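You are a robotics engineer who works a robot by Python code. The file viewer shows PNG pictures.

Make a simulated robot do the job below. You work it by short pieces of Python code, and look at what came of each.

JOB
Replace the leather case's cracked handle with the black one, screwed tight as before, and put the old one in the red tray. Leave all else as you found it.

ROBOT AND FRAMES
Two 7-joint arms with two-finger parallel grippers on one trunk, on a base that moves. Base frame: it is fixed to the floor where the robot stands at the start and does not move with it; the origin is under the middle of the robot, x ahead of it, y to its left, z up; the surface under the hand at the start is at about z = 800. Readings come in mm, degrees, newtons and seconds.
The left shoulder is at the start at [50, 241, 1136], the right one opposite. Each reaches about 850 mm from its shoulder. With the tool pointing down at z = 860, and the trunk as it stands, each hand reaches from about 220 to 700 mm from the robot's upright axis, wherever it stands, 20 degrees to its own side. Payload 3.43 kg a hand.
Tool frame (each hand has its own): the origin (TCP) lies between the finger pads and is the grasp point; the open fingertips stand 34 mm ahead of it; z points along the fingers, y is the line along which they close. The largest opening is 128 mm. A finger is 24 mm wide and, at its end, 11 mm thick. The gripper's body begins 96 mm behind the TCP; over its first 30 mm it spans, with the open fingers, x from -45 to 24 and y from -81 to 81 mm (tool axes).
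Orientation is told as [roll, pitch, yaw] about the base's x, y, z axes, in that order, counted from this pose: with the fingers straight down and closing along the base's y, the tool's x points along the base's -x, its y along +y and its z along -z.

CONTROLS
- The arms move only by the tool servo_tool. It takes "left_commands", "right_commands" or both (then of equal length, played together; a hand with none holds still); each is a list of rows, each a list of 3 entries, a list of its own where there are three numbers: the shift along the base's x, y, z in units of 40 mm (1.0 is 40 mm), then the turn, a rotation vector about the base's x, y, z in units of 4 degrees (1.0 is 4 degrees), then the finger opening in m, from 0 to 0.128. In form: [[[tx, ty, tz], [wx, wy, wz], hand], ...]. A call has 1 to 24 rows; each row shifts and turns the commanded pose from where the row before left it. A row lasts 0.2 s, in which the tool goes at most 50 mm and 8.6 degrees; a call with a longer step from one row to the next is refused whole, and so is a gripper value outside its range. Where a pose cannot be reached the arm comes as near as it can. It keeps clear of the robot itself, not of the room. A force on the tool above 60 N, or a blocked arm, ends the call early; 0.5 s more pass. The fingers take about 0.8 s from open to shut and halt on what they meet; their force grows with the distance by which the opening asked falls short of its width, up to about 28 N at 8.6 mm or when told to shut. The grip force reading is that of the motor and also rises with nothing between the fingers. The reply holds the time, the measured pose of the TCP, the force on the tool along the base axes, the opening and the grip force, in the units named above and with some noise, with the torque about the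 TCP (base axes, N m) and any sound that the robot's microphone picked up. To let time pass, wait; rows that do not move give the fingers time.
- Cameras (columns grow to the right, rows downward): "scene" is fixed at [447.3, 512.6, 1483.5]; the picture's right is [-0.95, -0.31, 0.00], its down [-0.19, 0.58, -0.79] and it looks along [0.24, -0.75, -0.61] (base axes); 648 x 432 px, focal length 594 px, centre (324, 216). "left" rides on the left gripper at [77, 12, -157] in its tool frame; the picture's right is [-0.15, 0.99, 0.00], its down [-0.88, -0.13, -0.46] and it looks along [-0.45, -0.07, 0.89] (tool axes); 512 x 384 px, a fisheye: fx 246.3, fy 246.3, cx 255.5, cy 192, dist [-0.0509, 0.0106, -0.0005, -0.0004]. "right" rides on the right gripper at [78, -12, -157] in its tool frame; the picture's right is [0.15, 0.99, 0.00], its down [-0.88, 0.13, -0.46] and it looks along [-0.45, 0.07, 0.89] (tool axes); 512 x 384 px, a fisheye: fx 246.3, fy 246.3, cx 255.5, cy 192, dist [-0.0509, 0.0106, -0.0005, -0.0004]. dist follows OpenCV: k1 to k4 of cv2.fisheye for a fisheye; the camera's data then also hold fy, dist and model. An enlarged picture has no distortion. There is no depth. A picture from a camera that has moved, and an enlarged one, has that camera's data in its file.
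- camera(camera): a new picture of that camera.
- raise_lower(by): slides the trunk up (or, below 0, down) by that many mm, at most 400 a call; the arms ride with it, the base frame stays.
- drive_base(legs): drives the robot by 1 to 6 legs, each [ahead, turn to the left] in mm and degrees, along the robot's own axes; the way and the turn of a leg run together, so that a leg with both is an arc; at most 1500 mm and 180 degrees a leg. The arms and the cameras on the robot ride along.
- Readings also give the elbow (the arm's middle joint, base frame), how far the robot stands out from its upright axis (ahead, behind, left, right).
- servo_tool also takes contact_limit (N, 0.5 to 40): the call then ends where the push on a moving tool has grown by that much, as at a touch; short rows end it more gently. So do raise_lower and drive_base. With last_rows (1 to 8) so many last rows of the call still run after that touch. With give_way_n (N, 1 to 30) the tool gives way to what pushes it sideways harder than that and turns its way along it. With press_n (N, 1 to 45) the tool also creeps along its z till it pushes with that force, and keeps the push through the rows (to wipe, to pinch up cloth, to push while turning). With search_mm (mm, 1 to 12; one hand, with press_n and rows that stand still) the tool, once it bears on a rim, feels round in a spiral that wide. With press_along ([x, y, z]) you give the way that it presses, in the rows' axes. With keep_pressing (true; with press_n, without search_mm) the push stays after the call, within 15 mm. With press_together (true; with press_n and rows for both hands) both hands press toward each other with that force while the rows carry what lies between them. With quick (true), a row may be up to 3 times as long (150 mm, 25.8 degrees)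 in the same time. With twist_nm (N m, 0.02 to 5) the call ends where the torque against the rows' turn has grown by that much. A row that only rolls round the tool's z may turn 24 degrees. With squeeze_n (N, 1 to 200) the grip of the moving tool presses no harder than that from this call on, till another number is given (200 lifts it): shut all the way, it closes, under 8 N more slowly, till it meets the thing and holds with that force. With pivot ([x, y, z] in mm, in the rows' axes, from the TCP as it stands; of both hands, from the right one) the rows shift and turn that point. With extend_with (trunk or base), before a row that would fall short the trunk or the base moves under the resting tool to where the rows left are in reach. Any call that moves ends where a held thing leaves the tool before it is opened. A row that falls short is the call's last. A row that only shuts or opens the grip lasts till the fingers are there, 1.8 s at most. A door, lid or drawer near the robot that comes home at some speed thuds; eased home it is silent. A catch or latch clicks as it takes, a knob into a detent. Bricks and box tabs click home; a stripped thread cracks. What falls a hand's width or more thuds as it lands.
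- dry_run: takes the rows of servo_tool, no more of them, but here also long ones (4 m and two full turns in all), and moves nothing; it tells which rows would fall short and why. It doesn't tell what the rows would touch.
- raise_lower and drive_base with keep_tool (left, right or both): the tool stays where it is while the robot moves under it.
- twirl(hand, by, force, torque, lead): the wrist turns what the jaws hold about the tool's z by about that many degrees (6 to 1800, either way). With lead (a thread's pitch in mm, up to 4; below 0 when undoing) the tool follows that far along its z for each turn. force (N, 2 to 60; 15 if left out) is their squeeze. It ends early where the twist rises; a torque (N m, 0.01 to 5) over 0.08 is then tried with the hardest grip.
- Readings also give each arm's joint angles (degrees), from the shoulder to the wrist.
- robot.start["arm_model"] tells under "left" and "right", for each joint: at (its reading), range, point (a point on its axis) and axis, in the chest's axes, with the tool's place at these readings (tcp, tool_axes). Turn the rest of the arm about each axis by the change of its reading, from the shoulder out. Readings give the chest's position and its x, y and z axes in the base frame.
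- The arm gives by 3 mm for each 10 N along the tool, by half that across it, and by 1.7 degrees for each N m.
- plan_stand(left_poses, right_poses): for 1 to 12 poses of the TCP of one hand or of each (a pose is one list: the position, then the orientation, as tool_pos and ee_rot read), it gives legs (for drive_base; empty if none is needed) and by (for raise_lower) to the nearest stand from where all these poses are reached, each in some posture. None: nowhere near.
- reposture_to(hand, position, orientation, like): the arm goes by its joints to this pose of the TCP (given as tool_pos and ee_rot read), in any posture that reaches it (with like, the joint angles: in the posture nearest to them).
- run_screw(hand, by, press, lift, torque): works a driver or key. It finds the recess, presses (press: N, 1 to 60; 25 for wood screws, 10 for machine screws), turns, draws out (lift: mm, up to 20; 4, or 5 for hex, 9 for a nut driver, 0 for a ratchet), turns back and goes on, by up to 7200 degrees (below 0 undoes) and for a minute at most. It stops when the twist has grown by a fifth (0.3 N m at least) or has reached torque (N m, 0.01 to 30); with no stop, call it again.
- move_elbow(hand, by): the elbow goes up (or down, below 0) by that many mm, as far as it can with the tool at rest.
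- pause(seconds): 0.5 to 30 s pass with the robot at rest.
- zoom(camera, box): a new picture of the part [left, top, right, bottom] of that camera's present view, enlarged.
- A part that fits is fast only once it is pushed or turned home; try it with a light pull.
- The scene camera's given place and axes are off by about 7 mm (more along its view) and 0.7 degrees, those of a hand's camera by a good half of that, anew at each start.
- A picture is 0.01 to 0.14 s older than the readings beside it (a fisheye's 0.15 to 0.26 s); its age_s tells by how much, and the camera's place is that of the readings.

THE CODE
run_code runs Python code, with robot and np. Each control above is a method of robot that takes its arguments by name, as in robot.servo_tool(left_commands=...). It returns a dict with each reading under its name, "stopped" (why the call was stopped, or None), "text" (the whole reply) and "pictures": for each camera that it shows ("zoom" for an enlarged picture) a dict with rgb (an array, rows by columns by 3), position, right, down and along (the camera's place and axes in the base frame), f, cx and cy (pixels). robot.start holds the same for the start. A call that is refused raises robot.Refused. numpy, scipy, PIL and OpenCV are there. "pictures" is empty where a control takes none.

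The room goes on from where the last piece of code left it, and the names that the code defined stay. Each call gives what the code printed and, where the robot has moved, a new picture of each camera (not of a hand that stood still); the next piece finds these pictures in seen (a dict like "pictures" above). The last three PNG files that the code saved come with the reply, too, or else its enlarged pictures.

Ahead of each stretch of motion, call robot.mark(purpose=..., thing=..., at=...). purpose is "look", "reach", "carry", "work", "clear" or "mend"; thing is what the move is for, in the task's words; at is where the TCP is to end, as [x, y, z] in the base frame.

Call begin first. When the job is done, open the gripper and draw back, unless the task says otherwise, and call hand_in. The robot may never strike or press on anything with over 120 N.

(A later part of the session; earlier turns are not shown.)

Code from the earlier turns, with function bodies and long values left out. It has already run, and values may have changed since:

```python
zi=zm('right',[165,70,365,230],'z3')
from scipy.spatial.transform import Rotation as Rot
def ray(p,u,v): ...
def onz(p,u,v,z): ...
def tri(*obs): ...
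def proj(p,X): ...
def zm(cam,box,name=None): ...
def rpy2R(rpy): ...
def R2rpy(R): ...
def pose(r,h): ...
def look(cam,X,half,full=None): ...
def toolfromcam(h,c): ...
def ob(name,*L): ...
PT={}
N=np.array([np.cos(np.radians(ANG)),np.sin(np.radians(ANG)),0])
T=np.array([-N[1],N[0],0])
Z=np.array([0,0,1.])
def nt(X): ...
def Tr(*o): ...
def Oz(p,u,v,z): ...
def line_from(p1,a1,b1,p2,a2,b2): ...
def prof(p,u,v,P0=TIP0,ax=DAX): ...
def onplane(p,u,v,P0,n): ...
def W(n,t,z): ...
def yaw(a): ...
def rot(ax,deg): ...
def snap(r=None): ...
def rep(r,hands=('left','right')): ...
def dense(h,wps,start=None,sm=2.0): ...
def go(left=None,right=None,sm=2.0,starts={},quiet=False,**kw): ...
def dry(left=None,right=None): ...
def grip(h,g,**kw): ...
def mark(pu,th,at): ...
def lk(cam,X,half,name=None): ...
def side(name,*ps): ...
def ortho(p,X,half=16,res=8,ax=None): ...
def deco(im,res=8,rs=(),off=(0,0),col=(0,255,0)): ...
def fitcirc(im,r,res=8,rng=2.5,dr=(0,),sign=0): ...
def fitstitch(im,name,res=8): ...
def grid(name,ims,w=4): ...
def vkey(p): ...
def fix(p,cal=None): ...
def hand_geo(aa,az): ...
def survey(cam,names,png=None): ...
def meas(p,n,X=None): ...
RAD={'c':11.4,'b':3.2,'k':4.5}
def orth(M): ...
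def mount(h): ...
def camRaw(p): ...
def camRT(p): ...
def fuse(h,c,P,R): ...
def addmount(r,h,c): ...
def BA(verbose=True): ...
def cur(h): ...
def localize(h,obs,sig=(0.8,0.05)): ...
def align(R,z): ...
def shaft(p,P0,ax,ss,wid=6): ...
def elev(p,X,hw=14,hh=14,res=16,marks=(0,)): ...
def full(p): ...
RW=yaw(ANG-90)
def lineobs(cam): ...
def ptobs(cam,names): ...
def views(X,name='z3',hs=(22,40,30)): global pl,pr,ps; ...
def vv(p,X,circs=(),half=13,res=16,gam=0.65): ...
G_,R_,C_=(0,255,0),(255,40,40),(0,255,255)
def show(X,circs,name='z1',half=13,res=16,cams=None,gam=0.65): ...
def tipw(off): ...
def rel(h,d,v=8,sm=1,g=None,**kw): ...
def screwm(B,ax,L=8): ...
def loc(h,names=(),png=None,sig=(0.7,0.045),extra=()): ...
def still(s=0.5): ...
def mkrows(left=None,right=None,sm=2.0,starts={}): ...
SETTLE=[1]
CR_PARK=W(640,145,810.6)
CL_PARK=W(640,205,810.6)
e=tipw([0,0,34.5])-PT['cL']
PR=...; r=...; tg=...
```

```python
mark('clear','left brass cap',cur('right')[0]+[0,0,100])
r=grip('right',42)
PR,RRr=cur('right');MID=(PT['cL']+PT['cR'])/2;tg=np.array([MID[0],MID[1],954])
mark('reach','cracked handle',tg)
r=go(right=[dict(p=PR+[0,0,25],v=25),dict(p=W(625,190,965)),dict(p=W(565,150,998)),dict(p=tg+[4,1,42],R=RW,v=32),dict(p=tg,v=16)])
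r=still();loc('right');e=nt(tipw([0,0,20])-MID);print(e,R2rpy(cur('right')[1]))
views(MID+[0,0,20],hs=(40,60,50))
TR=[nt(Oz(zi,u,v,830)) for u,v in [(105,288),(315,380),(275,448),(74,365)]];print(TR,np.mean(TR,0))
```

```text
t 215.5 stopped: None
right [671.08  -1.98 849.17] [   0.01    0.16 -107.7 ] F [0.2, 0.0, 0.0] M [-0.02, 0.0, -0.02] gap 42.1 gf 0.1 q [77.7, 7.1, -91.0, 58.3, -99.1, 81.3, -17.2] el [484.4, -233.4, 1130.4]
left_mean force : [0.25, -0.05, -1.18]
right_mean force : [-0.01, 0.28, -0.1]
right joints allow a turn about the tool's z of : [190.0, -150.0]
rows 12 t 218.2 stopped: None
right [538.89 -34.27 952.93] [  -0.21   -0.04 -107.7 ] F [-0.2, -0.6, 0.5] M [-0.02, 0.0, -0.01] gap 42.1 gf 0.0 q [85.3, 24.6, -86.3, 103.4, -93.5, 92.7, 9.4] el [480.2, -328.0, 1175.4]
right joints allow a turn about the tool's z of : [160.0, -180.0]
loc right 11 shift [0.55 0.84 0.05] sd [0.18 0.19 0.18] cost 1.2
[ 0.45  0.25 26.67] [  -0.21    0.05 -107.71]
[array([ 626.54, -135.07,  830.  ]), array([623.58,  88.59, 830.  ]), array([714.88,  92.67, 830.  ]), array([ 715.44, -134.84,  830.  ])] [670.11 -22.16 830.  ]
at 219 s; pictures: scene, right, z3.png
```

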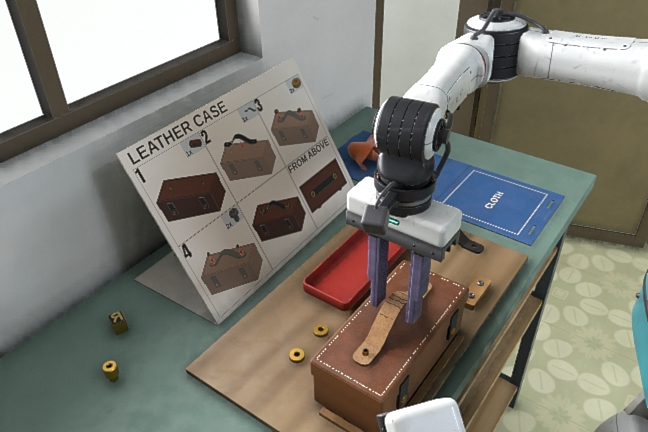

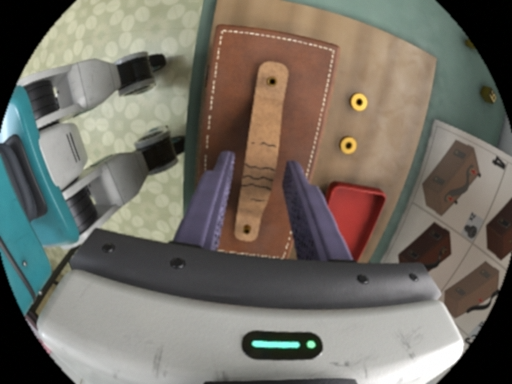

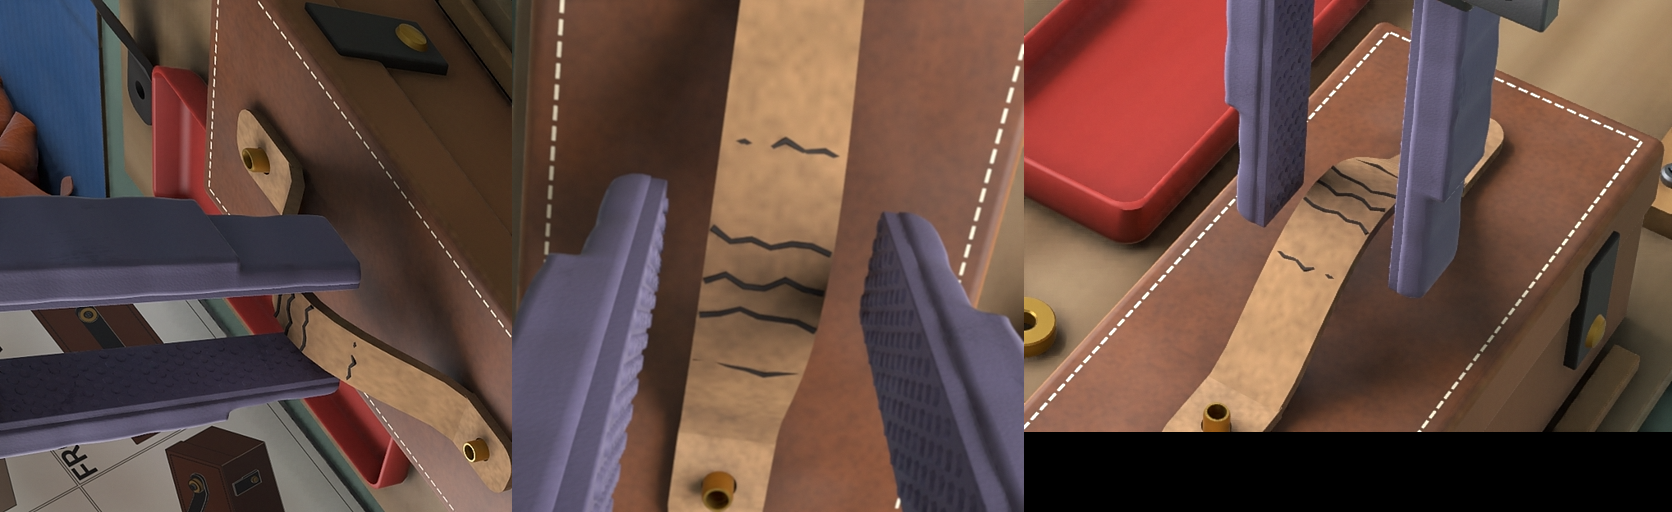

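```python
POSTV=[lk('right',PT['cL'],30),lk('right',PT['cR'],30)]
CAPV=[lk('right',CL_PARK,30),lk('right',CR_PARK,30)]
r=grip('right',0,squeeze_n=15)
PR,RRr=cur('right');tg=W(670,-22,PR[2]-896.1+813)
mark('carry','cracked handle',tg)
r=go(right=[dict(p=PR+[0,0,20],v=7),dict(p=PR+[0,0,34]+25*N,v=22),dict(p=W(650,20,972),R=RW),dict(p=tg+[0,0,50]),dict(p=tg+[0,0,5],v=20)])
if not r['stopped'] and r['right_finger_gap']>19:
    r=rel('right',np.array([0,0,-8]),v=3,contact_limit=2)
views(W(670,-22,820),hs=(40,110,60))
```

```text
t 220.1 stopped: None
right [538.99 -34.21 953.22] [  -0.28   -0.02 -107.73] F [0.5, 0.1, 1.3] M [-0.02, 0.01, 0.0] gap 23.8 gf 13.8 q [85.4, 24.7, -86.3, 103.3, -93.4, 92.7, 9.4] el [480.2, -328.0, 1175.4]
left_mean force : [0.25, -0.05, -1.01]
right_mean force : [-0.08, 0.02, 0.0]
right joints allow a turn about the tool's z of : [160.0, -180.0]
rows 14 t 223.3 stopped: None
right [ 632.45 -224.82  875.76] [   0.31   -0.08 -107.71] F [0.6, 0.0, 0.0] M [-0.01, -0.01, 0.02] gap 23.8 gf 13.5 q [77.0, 46.3, -87.1, 90.5, -99.4, 83.5, -24.6] el [413.4, -430.4, 1150.1]
right joints allow a turn about the tool's z of : [200.0, -140.0]
rows 4 t 224.5 stopped: stopped in row 3 (right hand): the force on the tool changed by as much as was asked; the commanded pose now lies on the row's line, as far along as the tool got
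right [ 630.94 -224.83  872.8 ] [   0.43   -0.09 -107.79] F [0.3, -0.5, 0.9] M [-0.01, 0.01, -0.01] gap 23.8 gf 13.6 q [76.6, 46.4, -87.2, 90.5, -99.7, 83.1, -24.6] el [414.5, -432.0, 1148.0]
right joints allow a turn about the tool's z of : [200.0, -140.0]
stopped in row 3 (right hand) : the force on the tool changed by as much as was asked; the commanded pose now lies on the row's line, as far along as the tool got
at 224 s; pictures: scene, right, z3.png
```

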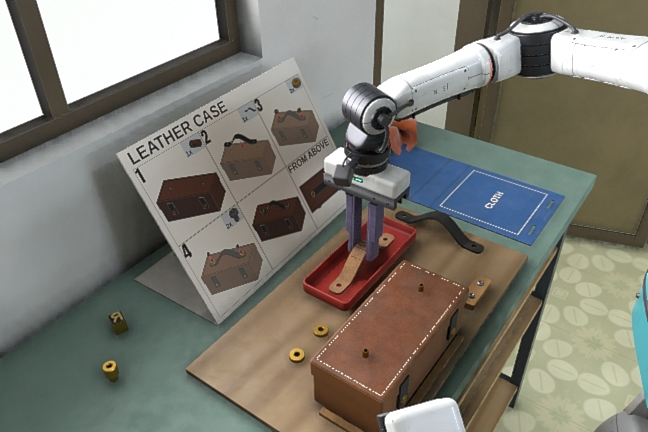

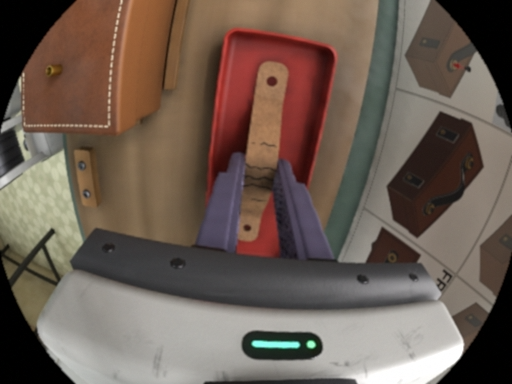

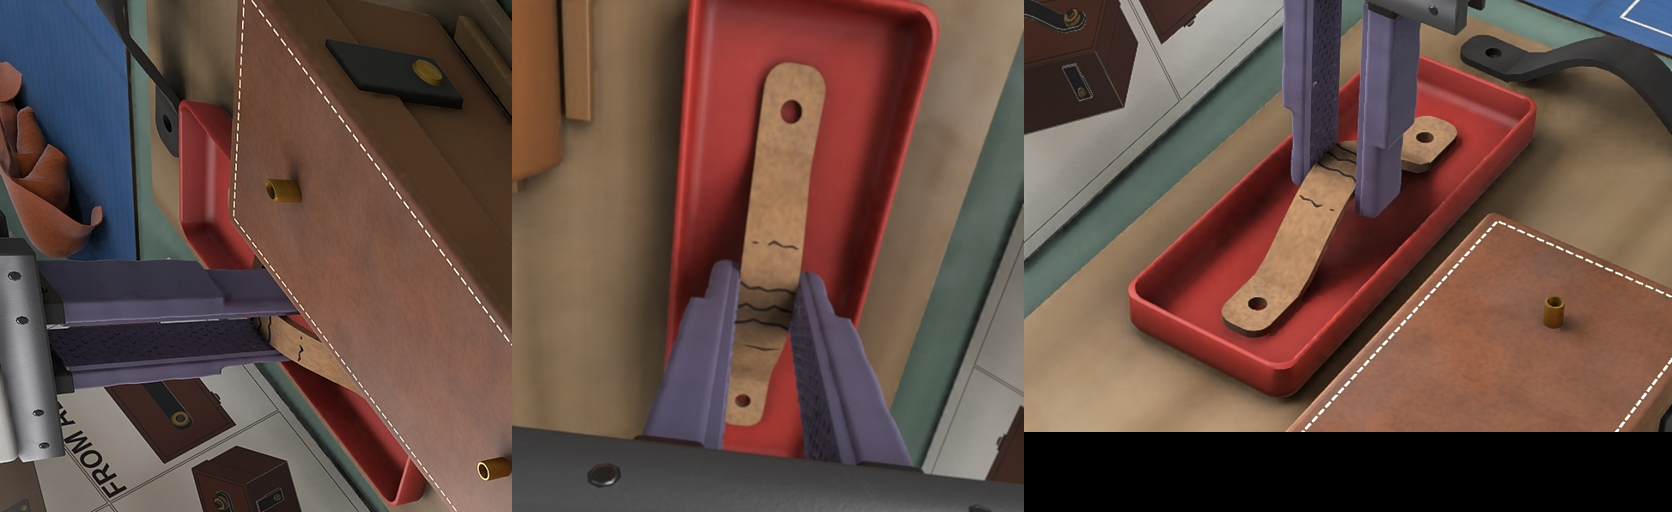

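```python
mark('clear','cracked handle',cur('right')[0]+[0,0,40])
r=grip('right',42)
PR,RRr=cur('right');KC=(PT['kN']+PT['kF'])/2;kd=PT['kF']-PT['kN'];RK=yaw(np.degrees(np.arctan2(kd[1],kd[0])));tg=np.array([KC[0],KC[1],867.5])
mark('reach','black handle',tg)
SETTLE[0]=2
r=go(right=[dict(p=PR+[0,0,36],v=22),dict(p=tg+[3,3,46],R=RK,w=8.4),dict(p=tg,v=16)])
loc('right');e=tipw([0,0,20])-KC;print(e,R2rpy(cur('right')[1]),R2rpy(RK))
RAD['k']=4.5
a=survey('right',['kN','kF'],'z1')
views(KC+[0,0,20],hs=(30,110,50))
```

```text
t 225.2 stopped: None
right [ 630.76 -224.77  872.74] [   0.27   -0.09 -107.79] F [0.0, 0.1, -1.3] M [-0.03, 0.0, 0.03] gap 41.7 gf 0.1 q [76.6, 46.4, -87.2, 90.5, -99.7, 83.1, -24.6] el [414.5, -432.0, 1148.0]
left_mean force : [0.04, 0.16, -0.63]
right_mean force : [-0.14, 0.01, 0.28]
right joints allow a turn about the tool's z of : [200.0, -140.0]
rows 19 t 229.3 stopped: None
right [ 525.24 -352.09  867.82] [  0.03  -0.1  -21.65] F [0.2, -0.3, -0.8] M [0.04, 0.01, 0.0] gap 41.7 gf 0.0 q [72.2, 76.3, -87.6, 111.8, -99.6, 77.7, -118.8] el [289.5, -522.0, 1171.8]
left_mean force : [-0.3, 0.11, -0.56]
right_mean force : [-0.08, -0.12, 0.15]
right joints allow a turn about the tool's z of : [290.0, -50.0]
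loc right 1 shift [0.08 0.26 0.44] sd [0.69 0.62 0.42] cost 0.3
[ 1.25  0.14 33.27] [  0.04  -0.1  -21.65] [  0.    0.  -21.3]
at 229 s; pictures: scene, right, z1.png, z3.png
```

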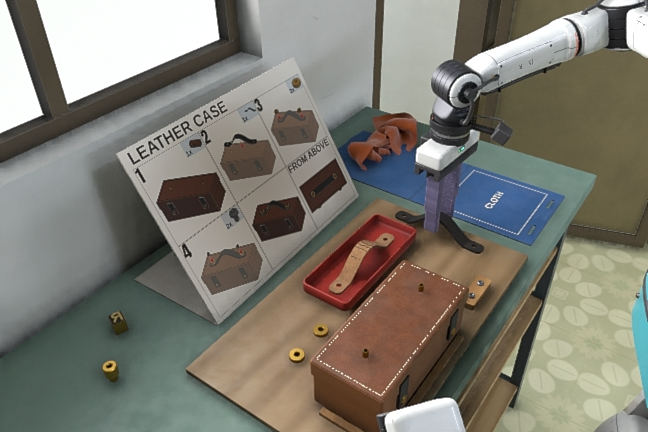

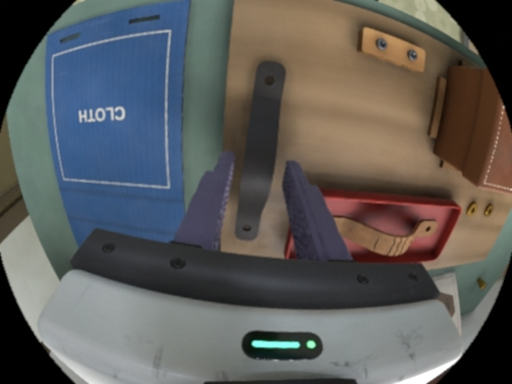

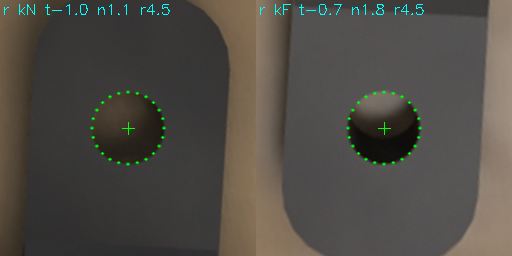

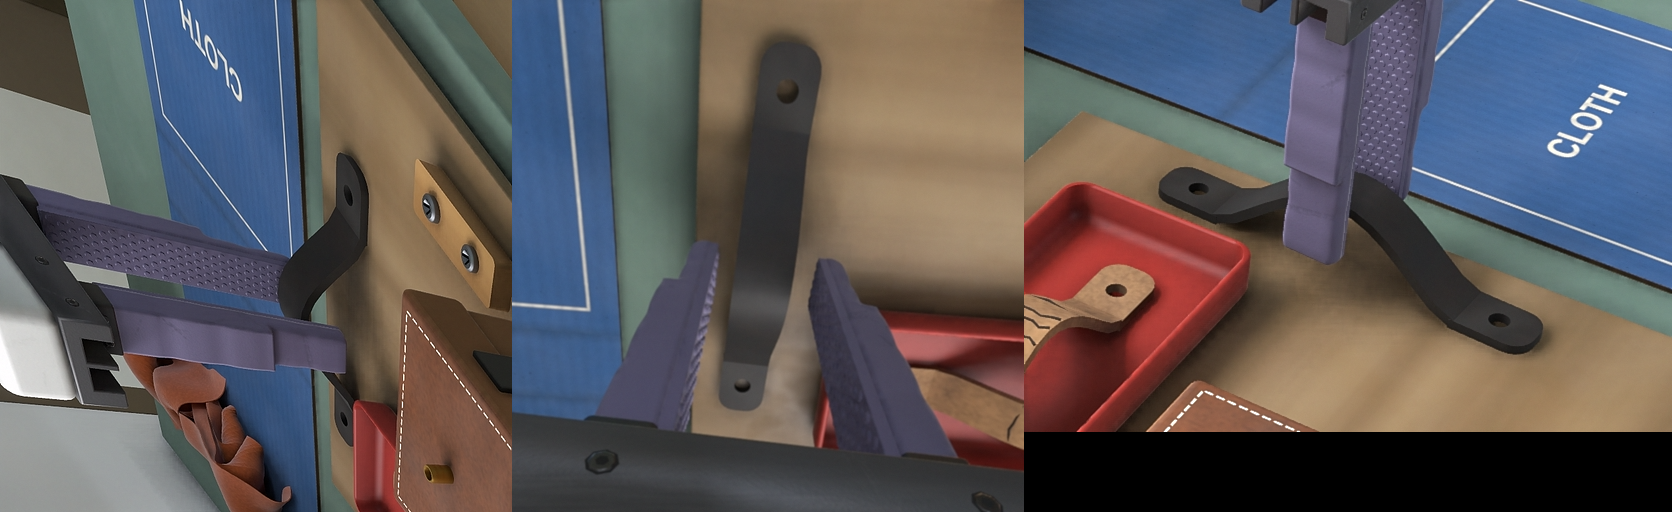

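```python
r=grip('right',0,squeeze_n=20)
def circ(p,X,r_,sign=0,rng=2.5,res=8,half=16,dr=(-.2,0,.2)):
    for it in range(2):
        im=ortho(p,X,half,res);b=fitcirc(im,r_,res,rng if it==0 else .6,(0,) if it==0 else dr,sign);X=X+b[0]*T+b[1]*N
    return X,deco(im,res,(b[2],),b[:2])
def circ3(ps_,X,r_,**kw):
    o=[circ(p,X,r_,**kw) for p in ps_]
    Y,e=Tr(*[(p,)+tuple(proj(fix(p),x[0])) for p,x in zip(ps_,o)]);return Y,e,[x[1] for x in o],[x[0] for x in o]
loc('left');loc('right');PR,RRr=cur('right');ims=[];HT=[]
for n in ('kN','kF'):
    Y,e,im,xs=circ3([lk(c,PT[n],30) for c in ('right','scene')],PT[n],4.5);ims+=im;HT.append(RRr.T@(xs[0]-PR));print(n,Y,e,HT[-1],xs[1])
grid('z1',ims)
ims=[];POST=[]
for n,pv in zip(('cL','cR'),POSTV):
    Y,e,im,xs=circ3([pv,lk('scene',PT[n],24),lk('left',PT[n],22)],PT[n],2.85,sign=-1,rng=1.2,res=16,half=8);ims+=im;POST.append(Y);print(n,Y-PT[n],e,[x-PT[n] for x in xs])
grid('z2',ims,3);print(np.linalg.norm(POST[0]-POST[1]),np.linalg.norm(HT[0]-HT[1]))
```

```text
t 231.1 stopped: None
right [ 525.27 -352.02  867.78] [  0.04  -0.11 -21.65] F [0.2, 0.5, 0.0] M [-0.02, -0.03, 0.03] gap 23.6 gf 16.8 q [72.1, 76.3, -87.6, 111.8, -99.7, 77.6, -118.8] el [289.5, -522.0, 1171.8]
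left_mean force : [0.2, 0.01, -0.84]
right_mean force : [0.0, 0.15, -0.12]
right joints allow a turn about the tool's z of : [290.0, -50.0]
loc left 16 shift [-0.45  0.73  0.06] sd [0.33 0.29 0.38] cost 2.5
loc right 1 shift [0.03 0.08 0.14] sd [0.69 0.62 0.42] cost 0.0
kN [ 456.58 -325.31  814.84] [0.18 0.18] [73.64 -0.6  52.78] [ 456.4 -325.1  815. ]
kF [ 592.47 -378.45  815.27] [0.32 0.32] [-72.71   0.12  53.1 ] [ 592.25 -378.5   814.97]
cL [-0.08 -0.03  0.35] [0.17 0.2  0.05] [array([-0.22, -0.03,  0.  ]), array([ 0.19, -0.38,  0.  ]), array([ 0.19, -0.38,  0.  ])]
cR [-0.11 -0.03  0.21] [0.2  0.12 0.1 ] [array([-0.31, -0.32,  0.  ]), array([ 0.03, -0.22,  0.  ]), array([ 0.03, -0.22,  0.  ])]
145.82351542187047 146.35365666554213
at 231 s; pictures: scene, right, z1.png, z2.png
```

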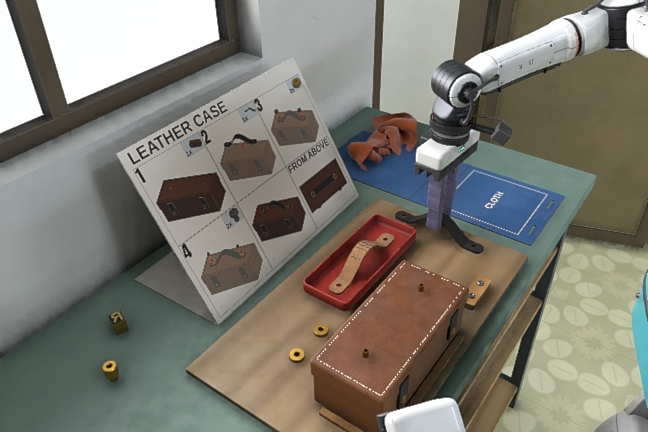

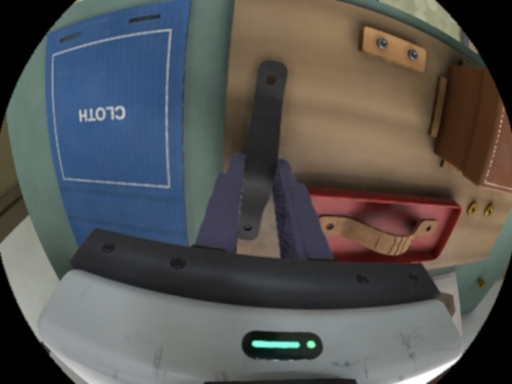

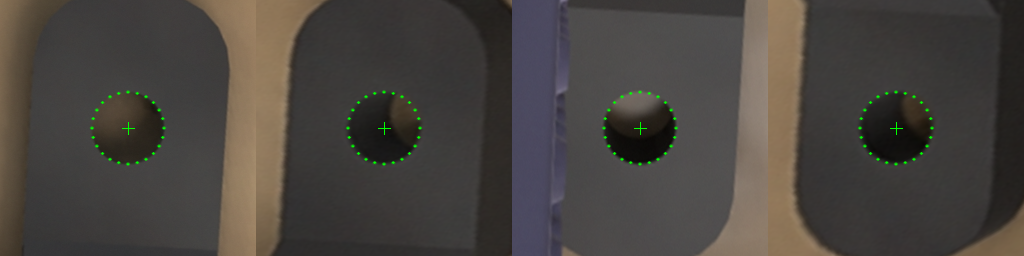

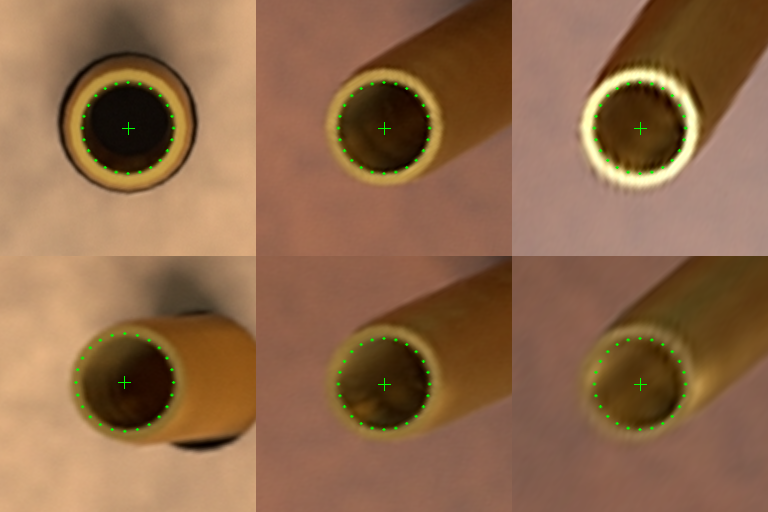

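```python
def fitpose(HT,A,B,Rg):
    d=Rg@(HT[0]-HT[1]);e=A-B;d/=np.linalg.norm(d);e=e/np.linalg.norm(e)
    R=Rot.from_rotvec(np.cross(d,e)).as_matrix()@Rg
    return (A+B)/2-R@(HT[0]+HT[1])/2,R
Pg,Rg=fitpose(HT,POST[0]+[0,0,8.2],POST[1]+[0,0,8.2],RW);print(Pg,R2rpy(Rg))
mark('carry','black handle',Pg-[0,0,14.7])
r=go(right=[dict(p=PR+[0,0,45],v=25),dict(p=W(585,-110,985),R=yaw(-52)),dict(p=Pg+[-3,-10,26],R=Rg),dict(p=Pg,v=12)])
def chk():
    loc('left');loc('right');PR,RRr=cur('right');rows=[]
    for i in (0,1):
        Hh=PR+RRr@HT[i];pp=[lk('left',Hh,22),lk('right',Hh,36),lk('scene',Hh,24)]
        Y,e,im,xs=circ3(pp[1:],Hh,4.5);print('model',nt(Hh-POST[i]),'seen',nt(Y-POST[i]),e)
        rows.append(np.hstack([vv(p,Hh-[0,0,5],[(Hh,Z,4.5,G_),(POST[i],Z,3.7,R_)],16,12) for p in pp]))
    side('z1',np.vstack(rows))
chk()
```

```text
[538.91 -33.84 967.91] [  -0.     -0.07 -108.35]
rows 20 t 235.3 stopped: None
right [539.01 -33.56 967.16] [   0.23    0.05 -107.95] F [-0.4, -0.5, -0.7] M [-0.01, 0.0, -0.02] gap 23.6 gf 16.7 q [87.1, 24.8, -85.7, 103.9, -92.0, 93.6, 10.0] el [475.8, -325.5, 1184.4]
left_mean force : [-0.08, 0.17, -1.11]
right_mean force : [0.37, -0.23, -0.29]
right joints allow a turn about the tool's z of : [160.0, -180.0]
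loc left 13 shift [-0.3   0.64  0.01] sd [0.33 0.3  0.38] cost 1.7
loc right 12 shift [ 0.18  0.01 -0.01] sd [0.19 0.2  0.17] cost 0.8
model [-0.11  0.79  7.6 ] seen [-0.02  0.88  8.62] [0.18 0.18]
model [0.91 0.26 7.24] seen [0.88 0.99 8.16] [0.07 0.07]
at 235 s; pictures: scene, right, z1.png
```

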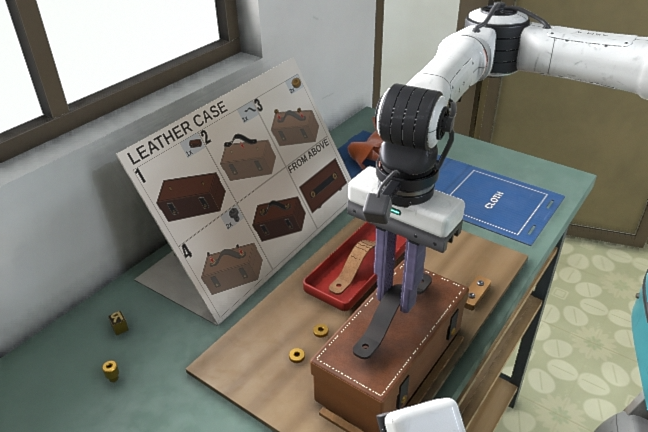

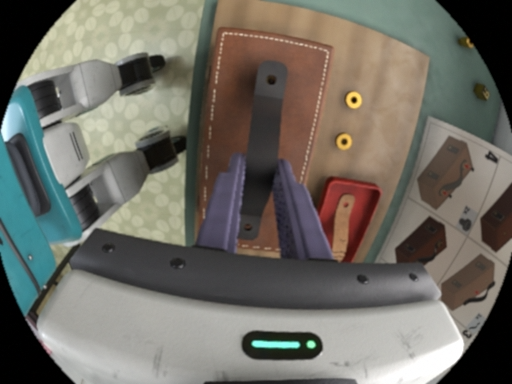

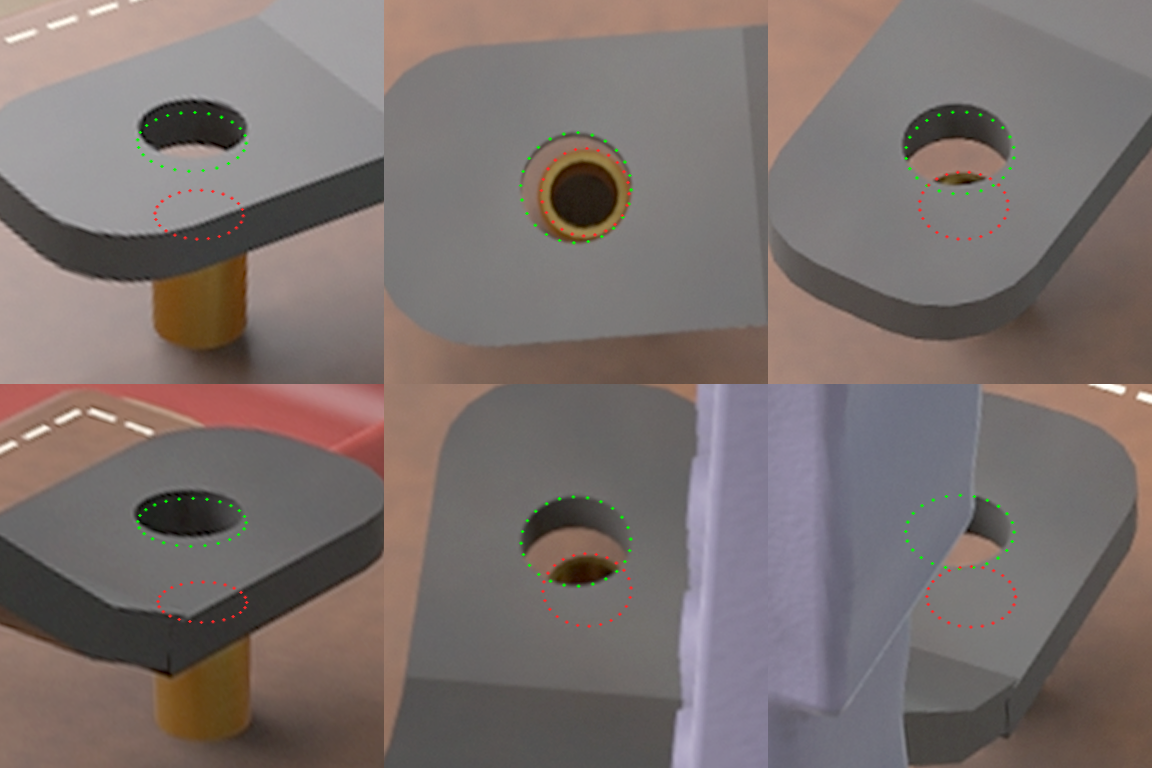

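```python
PR,RRr=cur('right');HT=[RRr.T@(POST[0]+W(-0.02,0.85,8.6)-PR),RRr.T@(POST[1]+W(0.88,0.95,8.15)-PR)]
Pg,Rg=fitpose(HT,POST[0]+[0,0,5.8],POST[1]+[0,0,5.5],RRr)
r=go(right=[dict(p=Pg,R=Rg,v=3)],sm=1);chk()
```

```text
rows 4 t 236.2 stopped: None
right [538.33 -35.88 964.51] [  -0.18   -0.19 -108.47] F [-0.5, -0.1, -0.7] M [0.05, 0.05, 0.0] gap 23.6 gf 16.9 q [86.8, 24.8, -85.8, 103.6, -91.9, 93.6, 10.2] el [478.1, -328.1, 1185.6]
left_mean force : [-0.35, -0.3, -0.66]
right_mean force : [-0.15, -0.27, -0.01]
right joints allow a turn about the tool's z of : [160.0, -180.0]
loc left 14 shift [-0.43  0.7   0.05] sd [0.33 0.29 0.38] cost 2.3
loc right 12 shift [0.53 1.1  0.07] sd [0.19 0.2  0.17] cost 2.2
model [ 0.34 -0.58  5.71] seen [ 0.37 -0.62  5.6 ] [0.13 0.13]
model [-0.06 -0.48  5.84] seen [-0.04 -0.6   5.76] [0.04 0.04]
at 236 s; pictures: scene, z1.png
```

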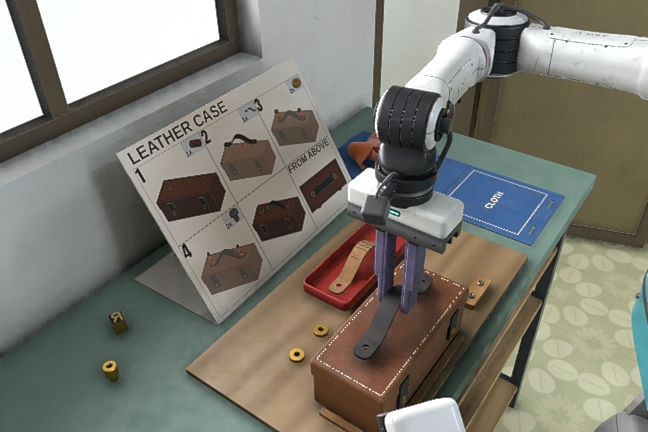

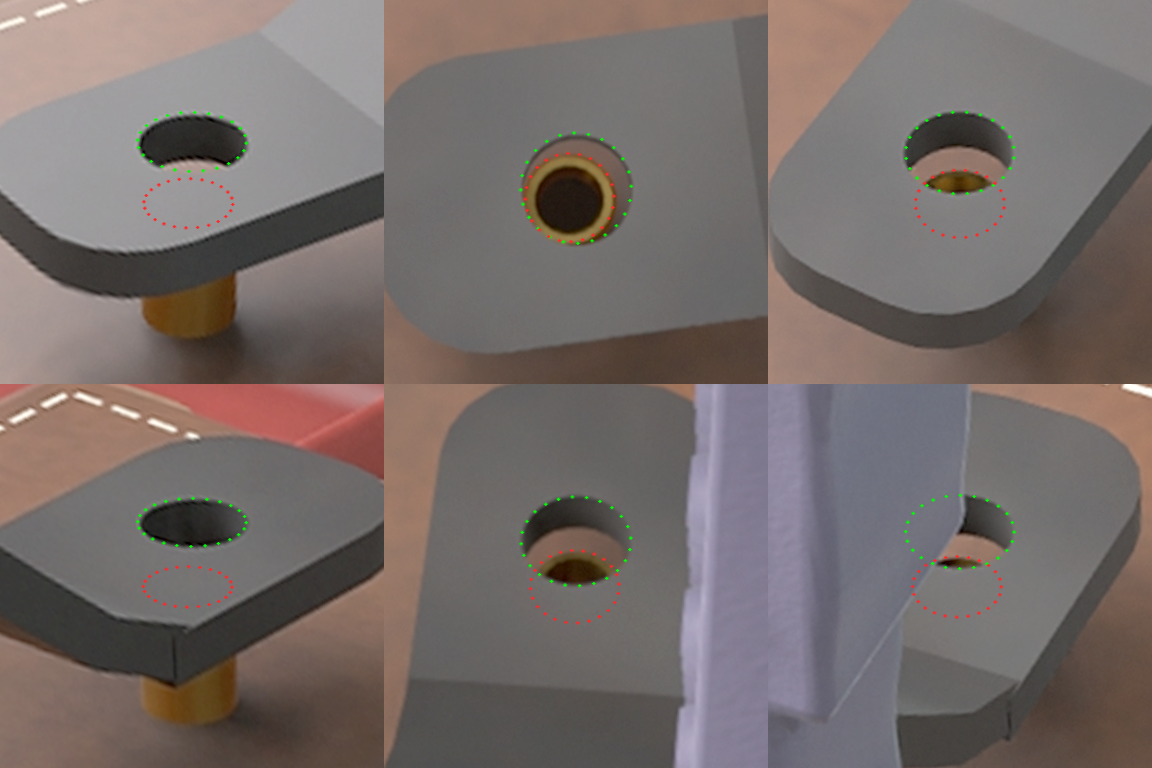

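```python
PR,RRr=cur('right');SETTLE[0]=0
r=go(right=[dict(p=PR+W(-0.15,0.5,-1.0),v=1.5),dict(p=PR+W(-0.15,0.5,-14),v=3)],sm=1,contact_limit=3)
r=still();chk()
```

```text
rows 7 t 238.2 stopped: stopped in row 7 (right hand): the force on the tool changed by as much as was asked; the commanded pose now lies on the row's line, as far along as the tool got
right [538.5  -34.99 953.55] [  -0.2    -0.32 -108.39] F [1.1, -0.1, 0.5] M [-0.04, -0.02, 0.0] gap 23.6 gf 16.8 q [85.8, 24.6, -86.7, 103.5, -93.2, 92.7, 10.2] el [477.4, -325.5, 1177.3]
right joints allow a turn about the tool's z of : [160.0, -180.0]
stopped in row 7 (right hand) : the force on the tool changed by as much as was asked; the commanded pose now lies on the row's line, as far along as the tool got
loc left 14 shift [-0.41  0.68  0.06] sd [0.33 0.29 0.38] cost 2.2
loc right 12 shift [ 0.28  1.11 -0.7 ] sd [0.18 0.19 0.16] cost 2.8
model [-0.12  0.17 -6.18] seen [-0.1   0.57 -5.23] [0.03 0.03]
model [-0.36  0.27 -5.75] seen [-0.18 -0.7  -7.07] [0.01 0.01]
at 239 s; pictures: scene, right, z1.png
```

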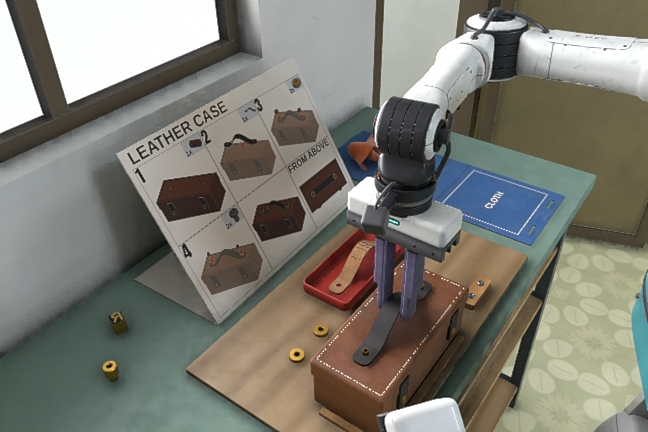

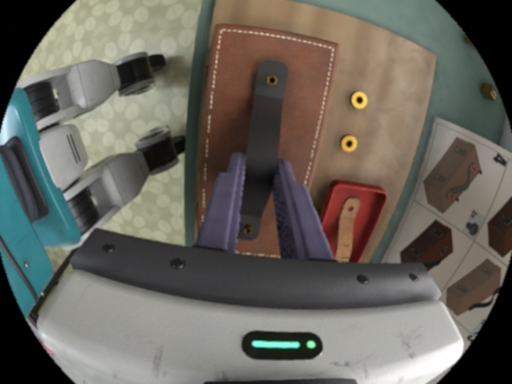

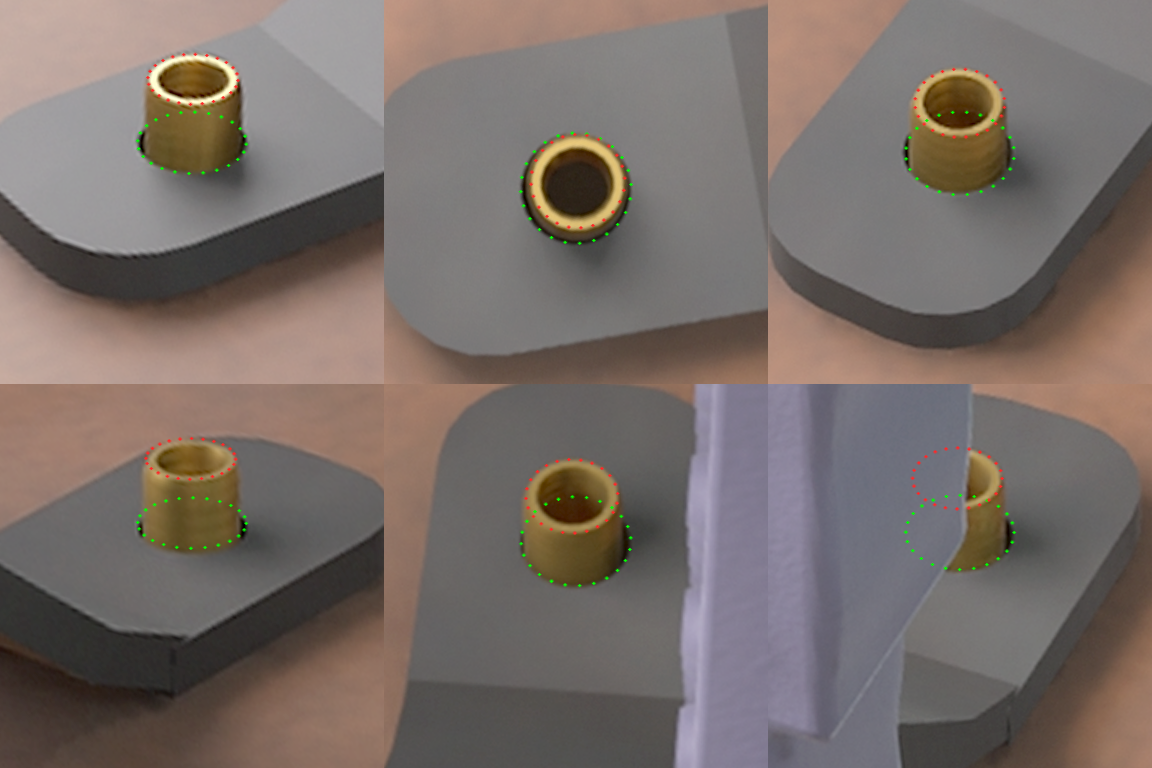

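```python
CAPS=[];ims=[]
for X in (CL_PARK,CR_PARK):
    X=X+[0,0,6.2];Y,e,im,xs=circ3([lk('right',X,30),lk('scene',X,24)],X,11.35,sign=0,rng=3.5);ims+=im;print(nt(Y),e,[nt(x) for x in xs]);CAPS.append((xs[0]+xs[1])/2)
grid('z1',ims)
mark('clear','black handle',cur('right')[0]+[0,0,35])
r=grip('right',36)
def fetchcap(C,via):
    global r,CT
    tg=C+[0,0,31.6]
    SETTLE[0]=2
    r=go(right=via+[dict(p=tg+[0,0,36],R=RW),dict(p=tg+[0,0,8],v=16)]);loc('right');print(tipw([0,0,34.5])-C)
    SETTLE[0]=0
    r=rel('right',C+[0,0,-3.0]-tipw([0,0,34.5]),v=5,quiet=True)
    r=grip('right',0,squeeze_n=15);loc('right');PR,RRr=cur('right')
    Y,im=circ(lk('right',C,36),C,11.35);CT=RRr.T@(Y-PR);print('cap in tool',CT);side('z2',im)
    views(C)
PR,RRr=cur('right')
mark('reach','right brass cap',CAPS[1]+[0,0,31.6])
fetchcap(CAPS[1],[dict(p=PR+[0,0,34],v=18),dict(p=W(585,139,988)),dict(p=W(636,144,950))])
```

```text
[640.   204.36 817.78] [0.32 0.32] [array([640.1, 204.3, 816.8]), array([640.9, 203.7, 816.8])]
[640.19 145.22 817.21] [0.25 0.25] [array([640.1, 145.1, 816.8]), array([640.7, 144.9, 816.8])]
t 239.8 stopped: None
right [538.45 -32.67 952.52] [  -0.15   -0.23 -108.37] F [0.7, 0.7, -0.7] M [0.02, 0.04, -0.02] gap 35.7 gf 0.0 q [85.7, 24.5, -86.7, 103.4, -93.2, 92.7, 10.3] el [476.7, -325.3, 1177.5]
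left_mean force : [-0.36, -0.06, -0.87]
right_mean force : [0.12, -0.05, 0.22]
right joints allow a turn about the tool's z of : [160.0, -180.0]
rows 13 t 242.5 stopped: None
right [654.76 -58.58 857.92] [   0.02    0.09 -107.9 ] F [-0.3, 0.1, 0.2] M [-0.02, -0.01, 0.02] gap 35.7 gf 0.1 q [78.0, 19.2, -90.3, 73.1, -99.7, 82.5, -14.5] el [480.4, -298.9, 1134.5]
left_mean force : [0.19, -0.45, -1.25]
right_mean force : [-0.22, 0.44, -0.22]
right joints allow a turn about the tool's z of : [190.0, -150.0]
loc right 6 shift [ 0.55  0.01 -0.21] sd [0.27 0.26 0.62] cost 0.4
[ 1.34 -0.24  6.4 ]
t 244.6 stopped: None
right [652.25 -59.83 847.67] [   0.08    0.02 -107.85] F [0.5, -0.2, 0.0] M [0.03, 0.02, -0.03] gap 21.5 gf 13.2 q [77.1, 19.3, -90.8, 73.1, -100.3, 81.6, -14.4] el [477.2, -297.8, 1130.8]
left_mean force : [0.17, 0.16, -0.88]
right_mean force : [-0.1, 0.25, 0.12]
right joints allow a turn about the tool's z of : [190.0, -150.0]
loc right 6 shift [ 0.82  0.41 -0.17] sd [0.27 0.28 0.61] cost 1.1
cap in tool [ 1.15 -0.09 30.7 ]
at 245 s; pictures: scene, right, z1.png, z2.png, z3.png
```

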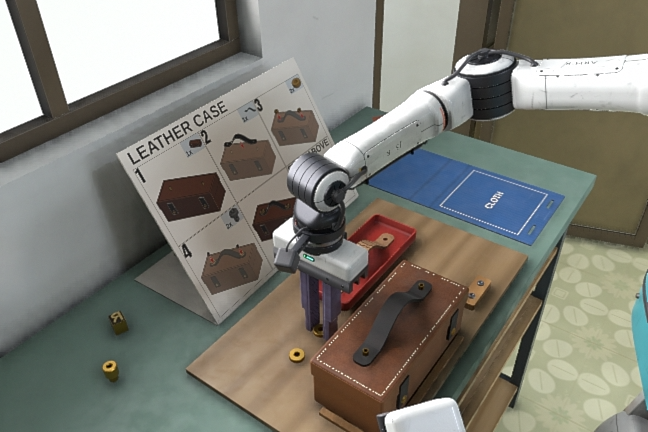

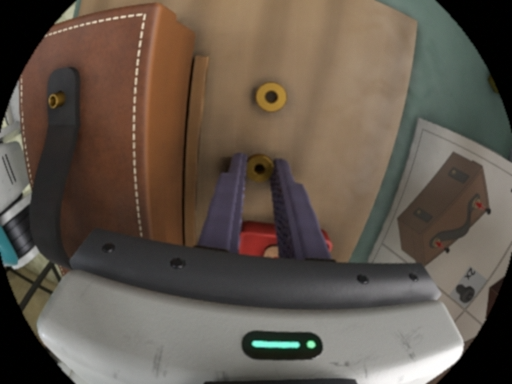

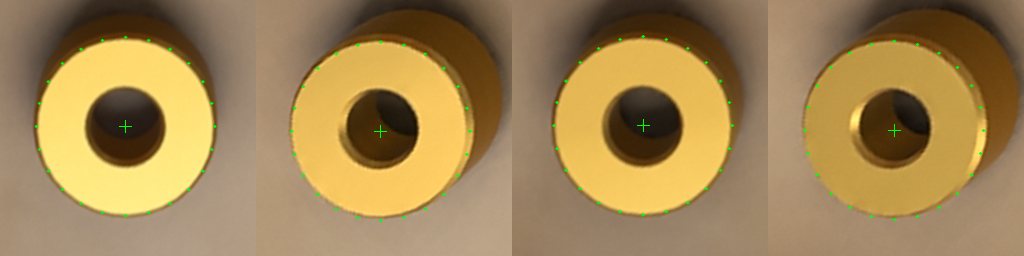

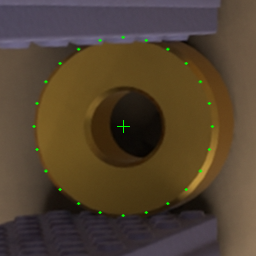

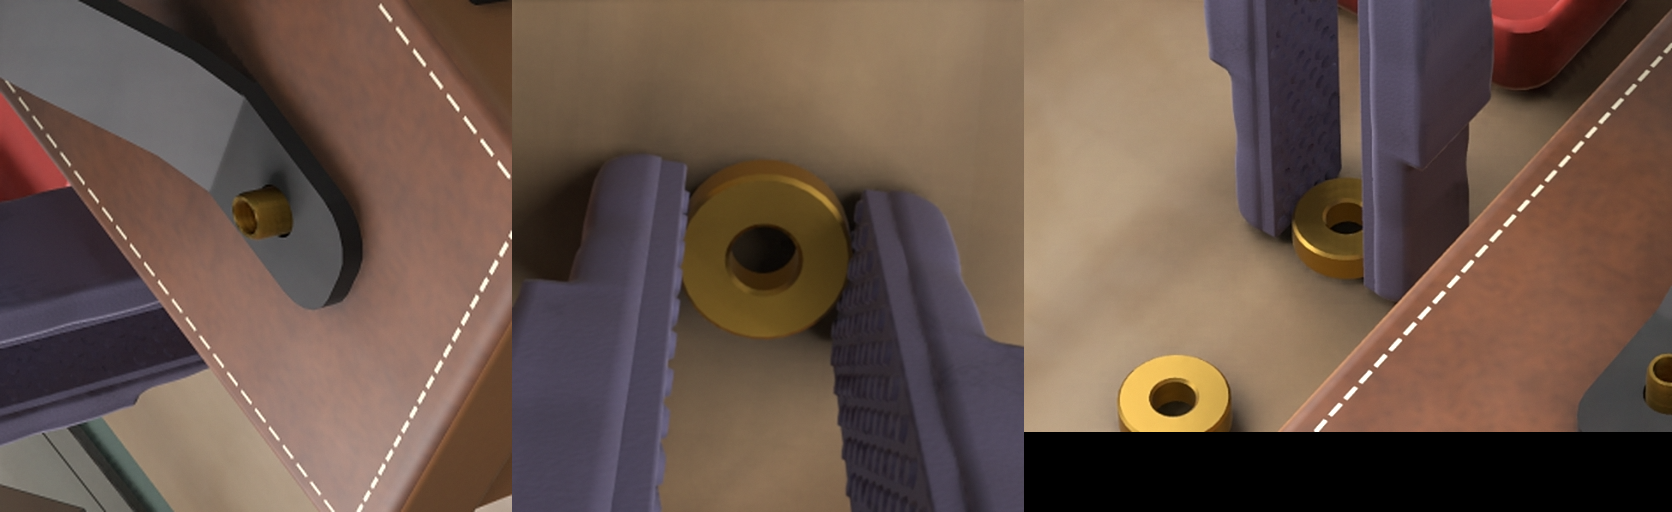

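```python
def capchk(i):
    loc('left');loc('right');Ct=tipw(CT);ax=cur('right')[1][:,2];print('cap top - post',nt(Ct-POST[i]))
    views(POST[i]+[0,0,4],hs=(22,40,24))
    show(POST[i]+[0,0,3],[(Ct,ax,10.6,G_),(Ct,ax,5.1,G_),(Ct+6.2*ax,ax,11.4,C_),(POST[i],Z,3.7,R_)],'z3',16,14)
    return Ct-POST[i]
CT=CT+[0.15,0,-0.6]
PR,RRr=cur('right');tg=POST[1]+[0,0,9.3]-RW@CT
mark('carry','right brass cap',tg-[0,0,9])
SETTLE[0]=2
r=go(right=[dict(p=PR+[0,0,25],v=22),dict(p=W(630,115,958)),dict(p=W(565,66,972)),dict(p=tg+[2,0,18],R=RW,v=30),dict(p=tg,v=9)])
e=capchk(1)
```

```text
rows 13 t 247.3 stopped: None
right [ 515.45 -102.79  945.36] [   0.01   -0.   -107.83] F [-0.9, -0.2, 0.4] M [-0.01, 0.01, -0.01] gap 21.5 gf 13.5 q [83.6, 38.4, -85.8, 116.1, -94.5, 92.4, 8.3] el [442.9, -393.8, 1170.0]
left_mean force : [-0.23, 0.03, -1.09]
right_mean force : [0.17, 0.15, 0.15]
right joints allow a turn about the tool's z of : [160.0, -180.0]
loc left 10 shift [-0.17  0.42 -0.19] sd [0.39 0.41 0.45] cost 1.4
loc right 9 shift [-0.57  0.42  0.38] sd [0.18 0.26 0.21] cost 0.9
cap top - post [-1.49  1.22  8.93]
at 247 s; pictures: scene, right, z3.png
```

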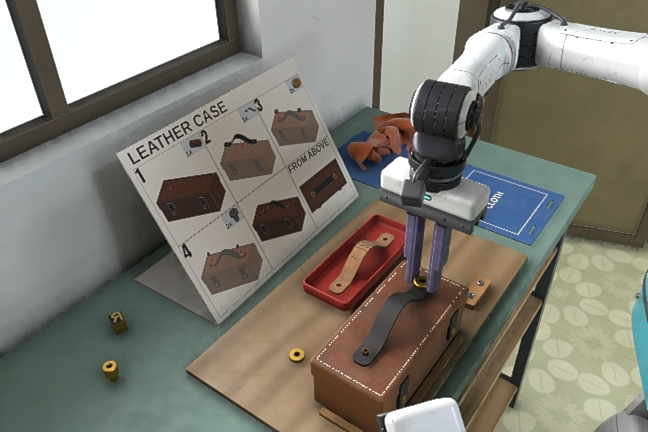

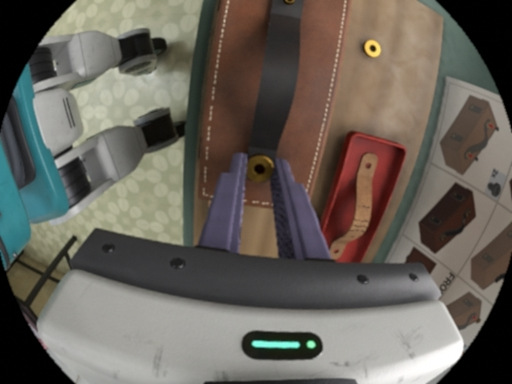

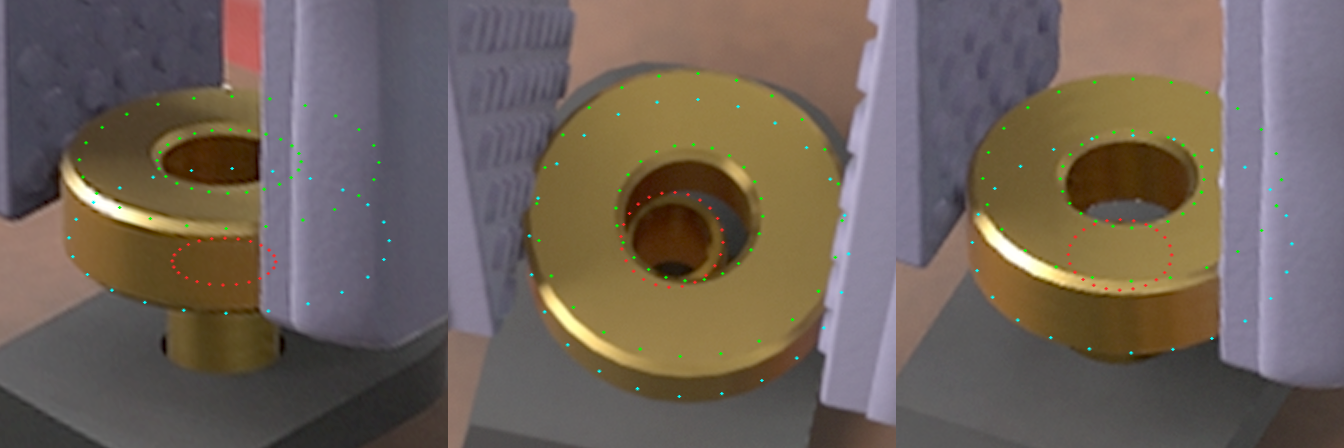

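```python
def putdown(e,dz1,dz2,k=0.9,lim=3):
    global r
    PR,RRr=cur('right');SETTLE[0]=0;c=-k*np.array([e[0],e[1],0])
    r=go(right=[dict(p=PR+c-[0,0,dz1],v=1.5),dict(p=PR+c-[0,0,dz2],v=2.5)],sm=1,contact_limit=lim)
putdown(e,0.6,10.3);e=capchk(1)
```

```text
rows 7 t 249.5 stopped: stopped in row 7 (right hand): the force on the tool changed by as much as was asked; the commanded pose now lies on the row's line, as far along as the tool got
right [ 515.31 -104.7   937.12] [  -0.08   -0.   -107.91] F [-0.1, 0.3, 0.3] M [-0.02, 0.0, -0.01] gap 21.5 gf 13.7 q [82.6, 38.8, -86.4, 115.9, -95.7, 91.6, 7.9] el [446.0, -396.7, 1166.6]
right joints allow a turn about the tool's z of : [160.0, -180.0]
stopped in row 7 (right hand) : the force on the tool changed by as much as was asked; the commanded pose now lies on the row's line, as far along as the tool got
loc left 11 shift [-0.33  0.59 -0.04] sd [0.35 0.33 0.41] cost 1.7
loc right 9 shift [ 0.57  0.34 -0.24] sd [0.18 0.25 0.2 ] cost 0.7
cap top - post [ 0.11 -0.35  0.06]
at 250 s; pictures: scene, right, z3.png
```

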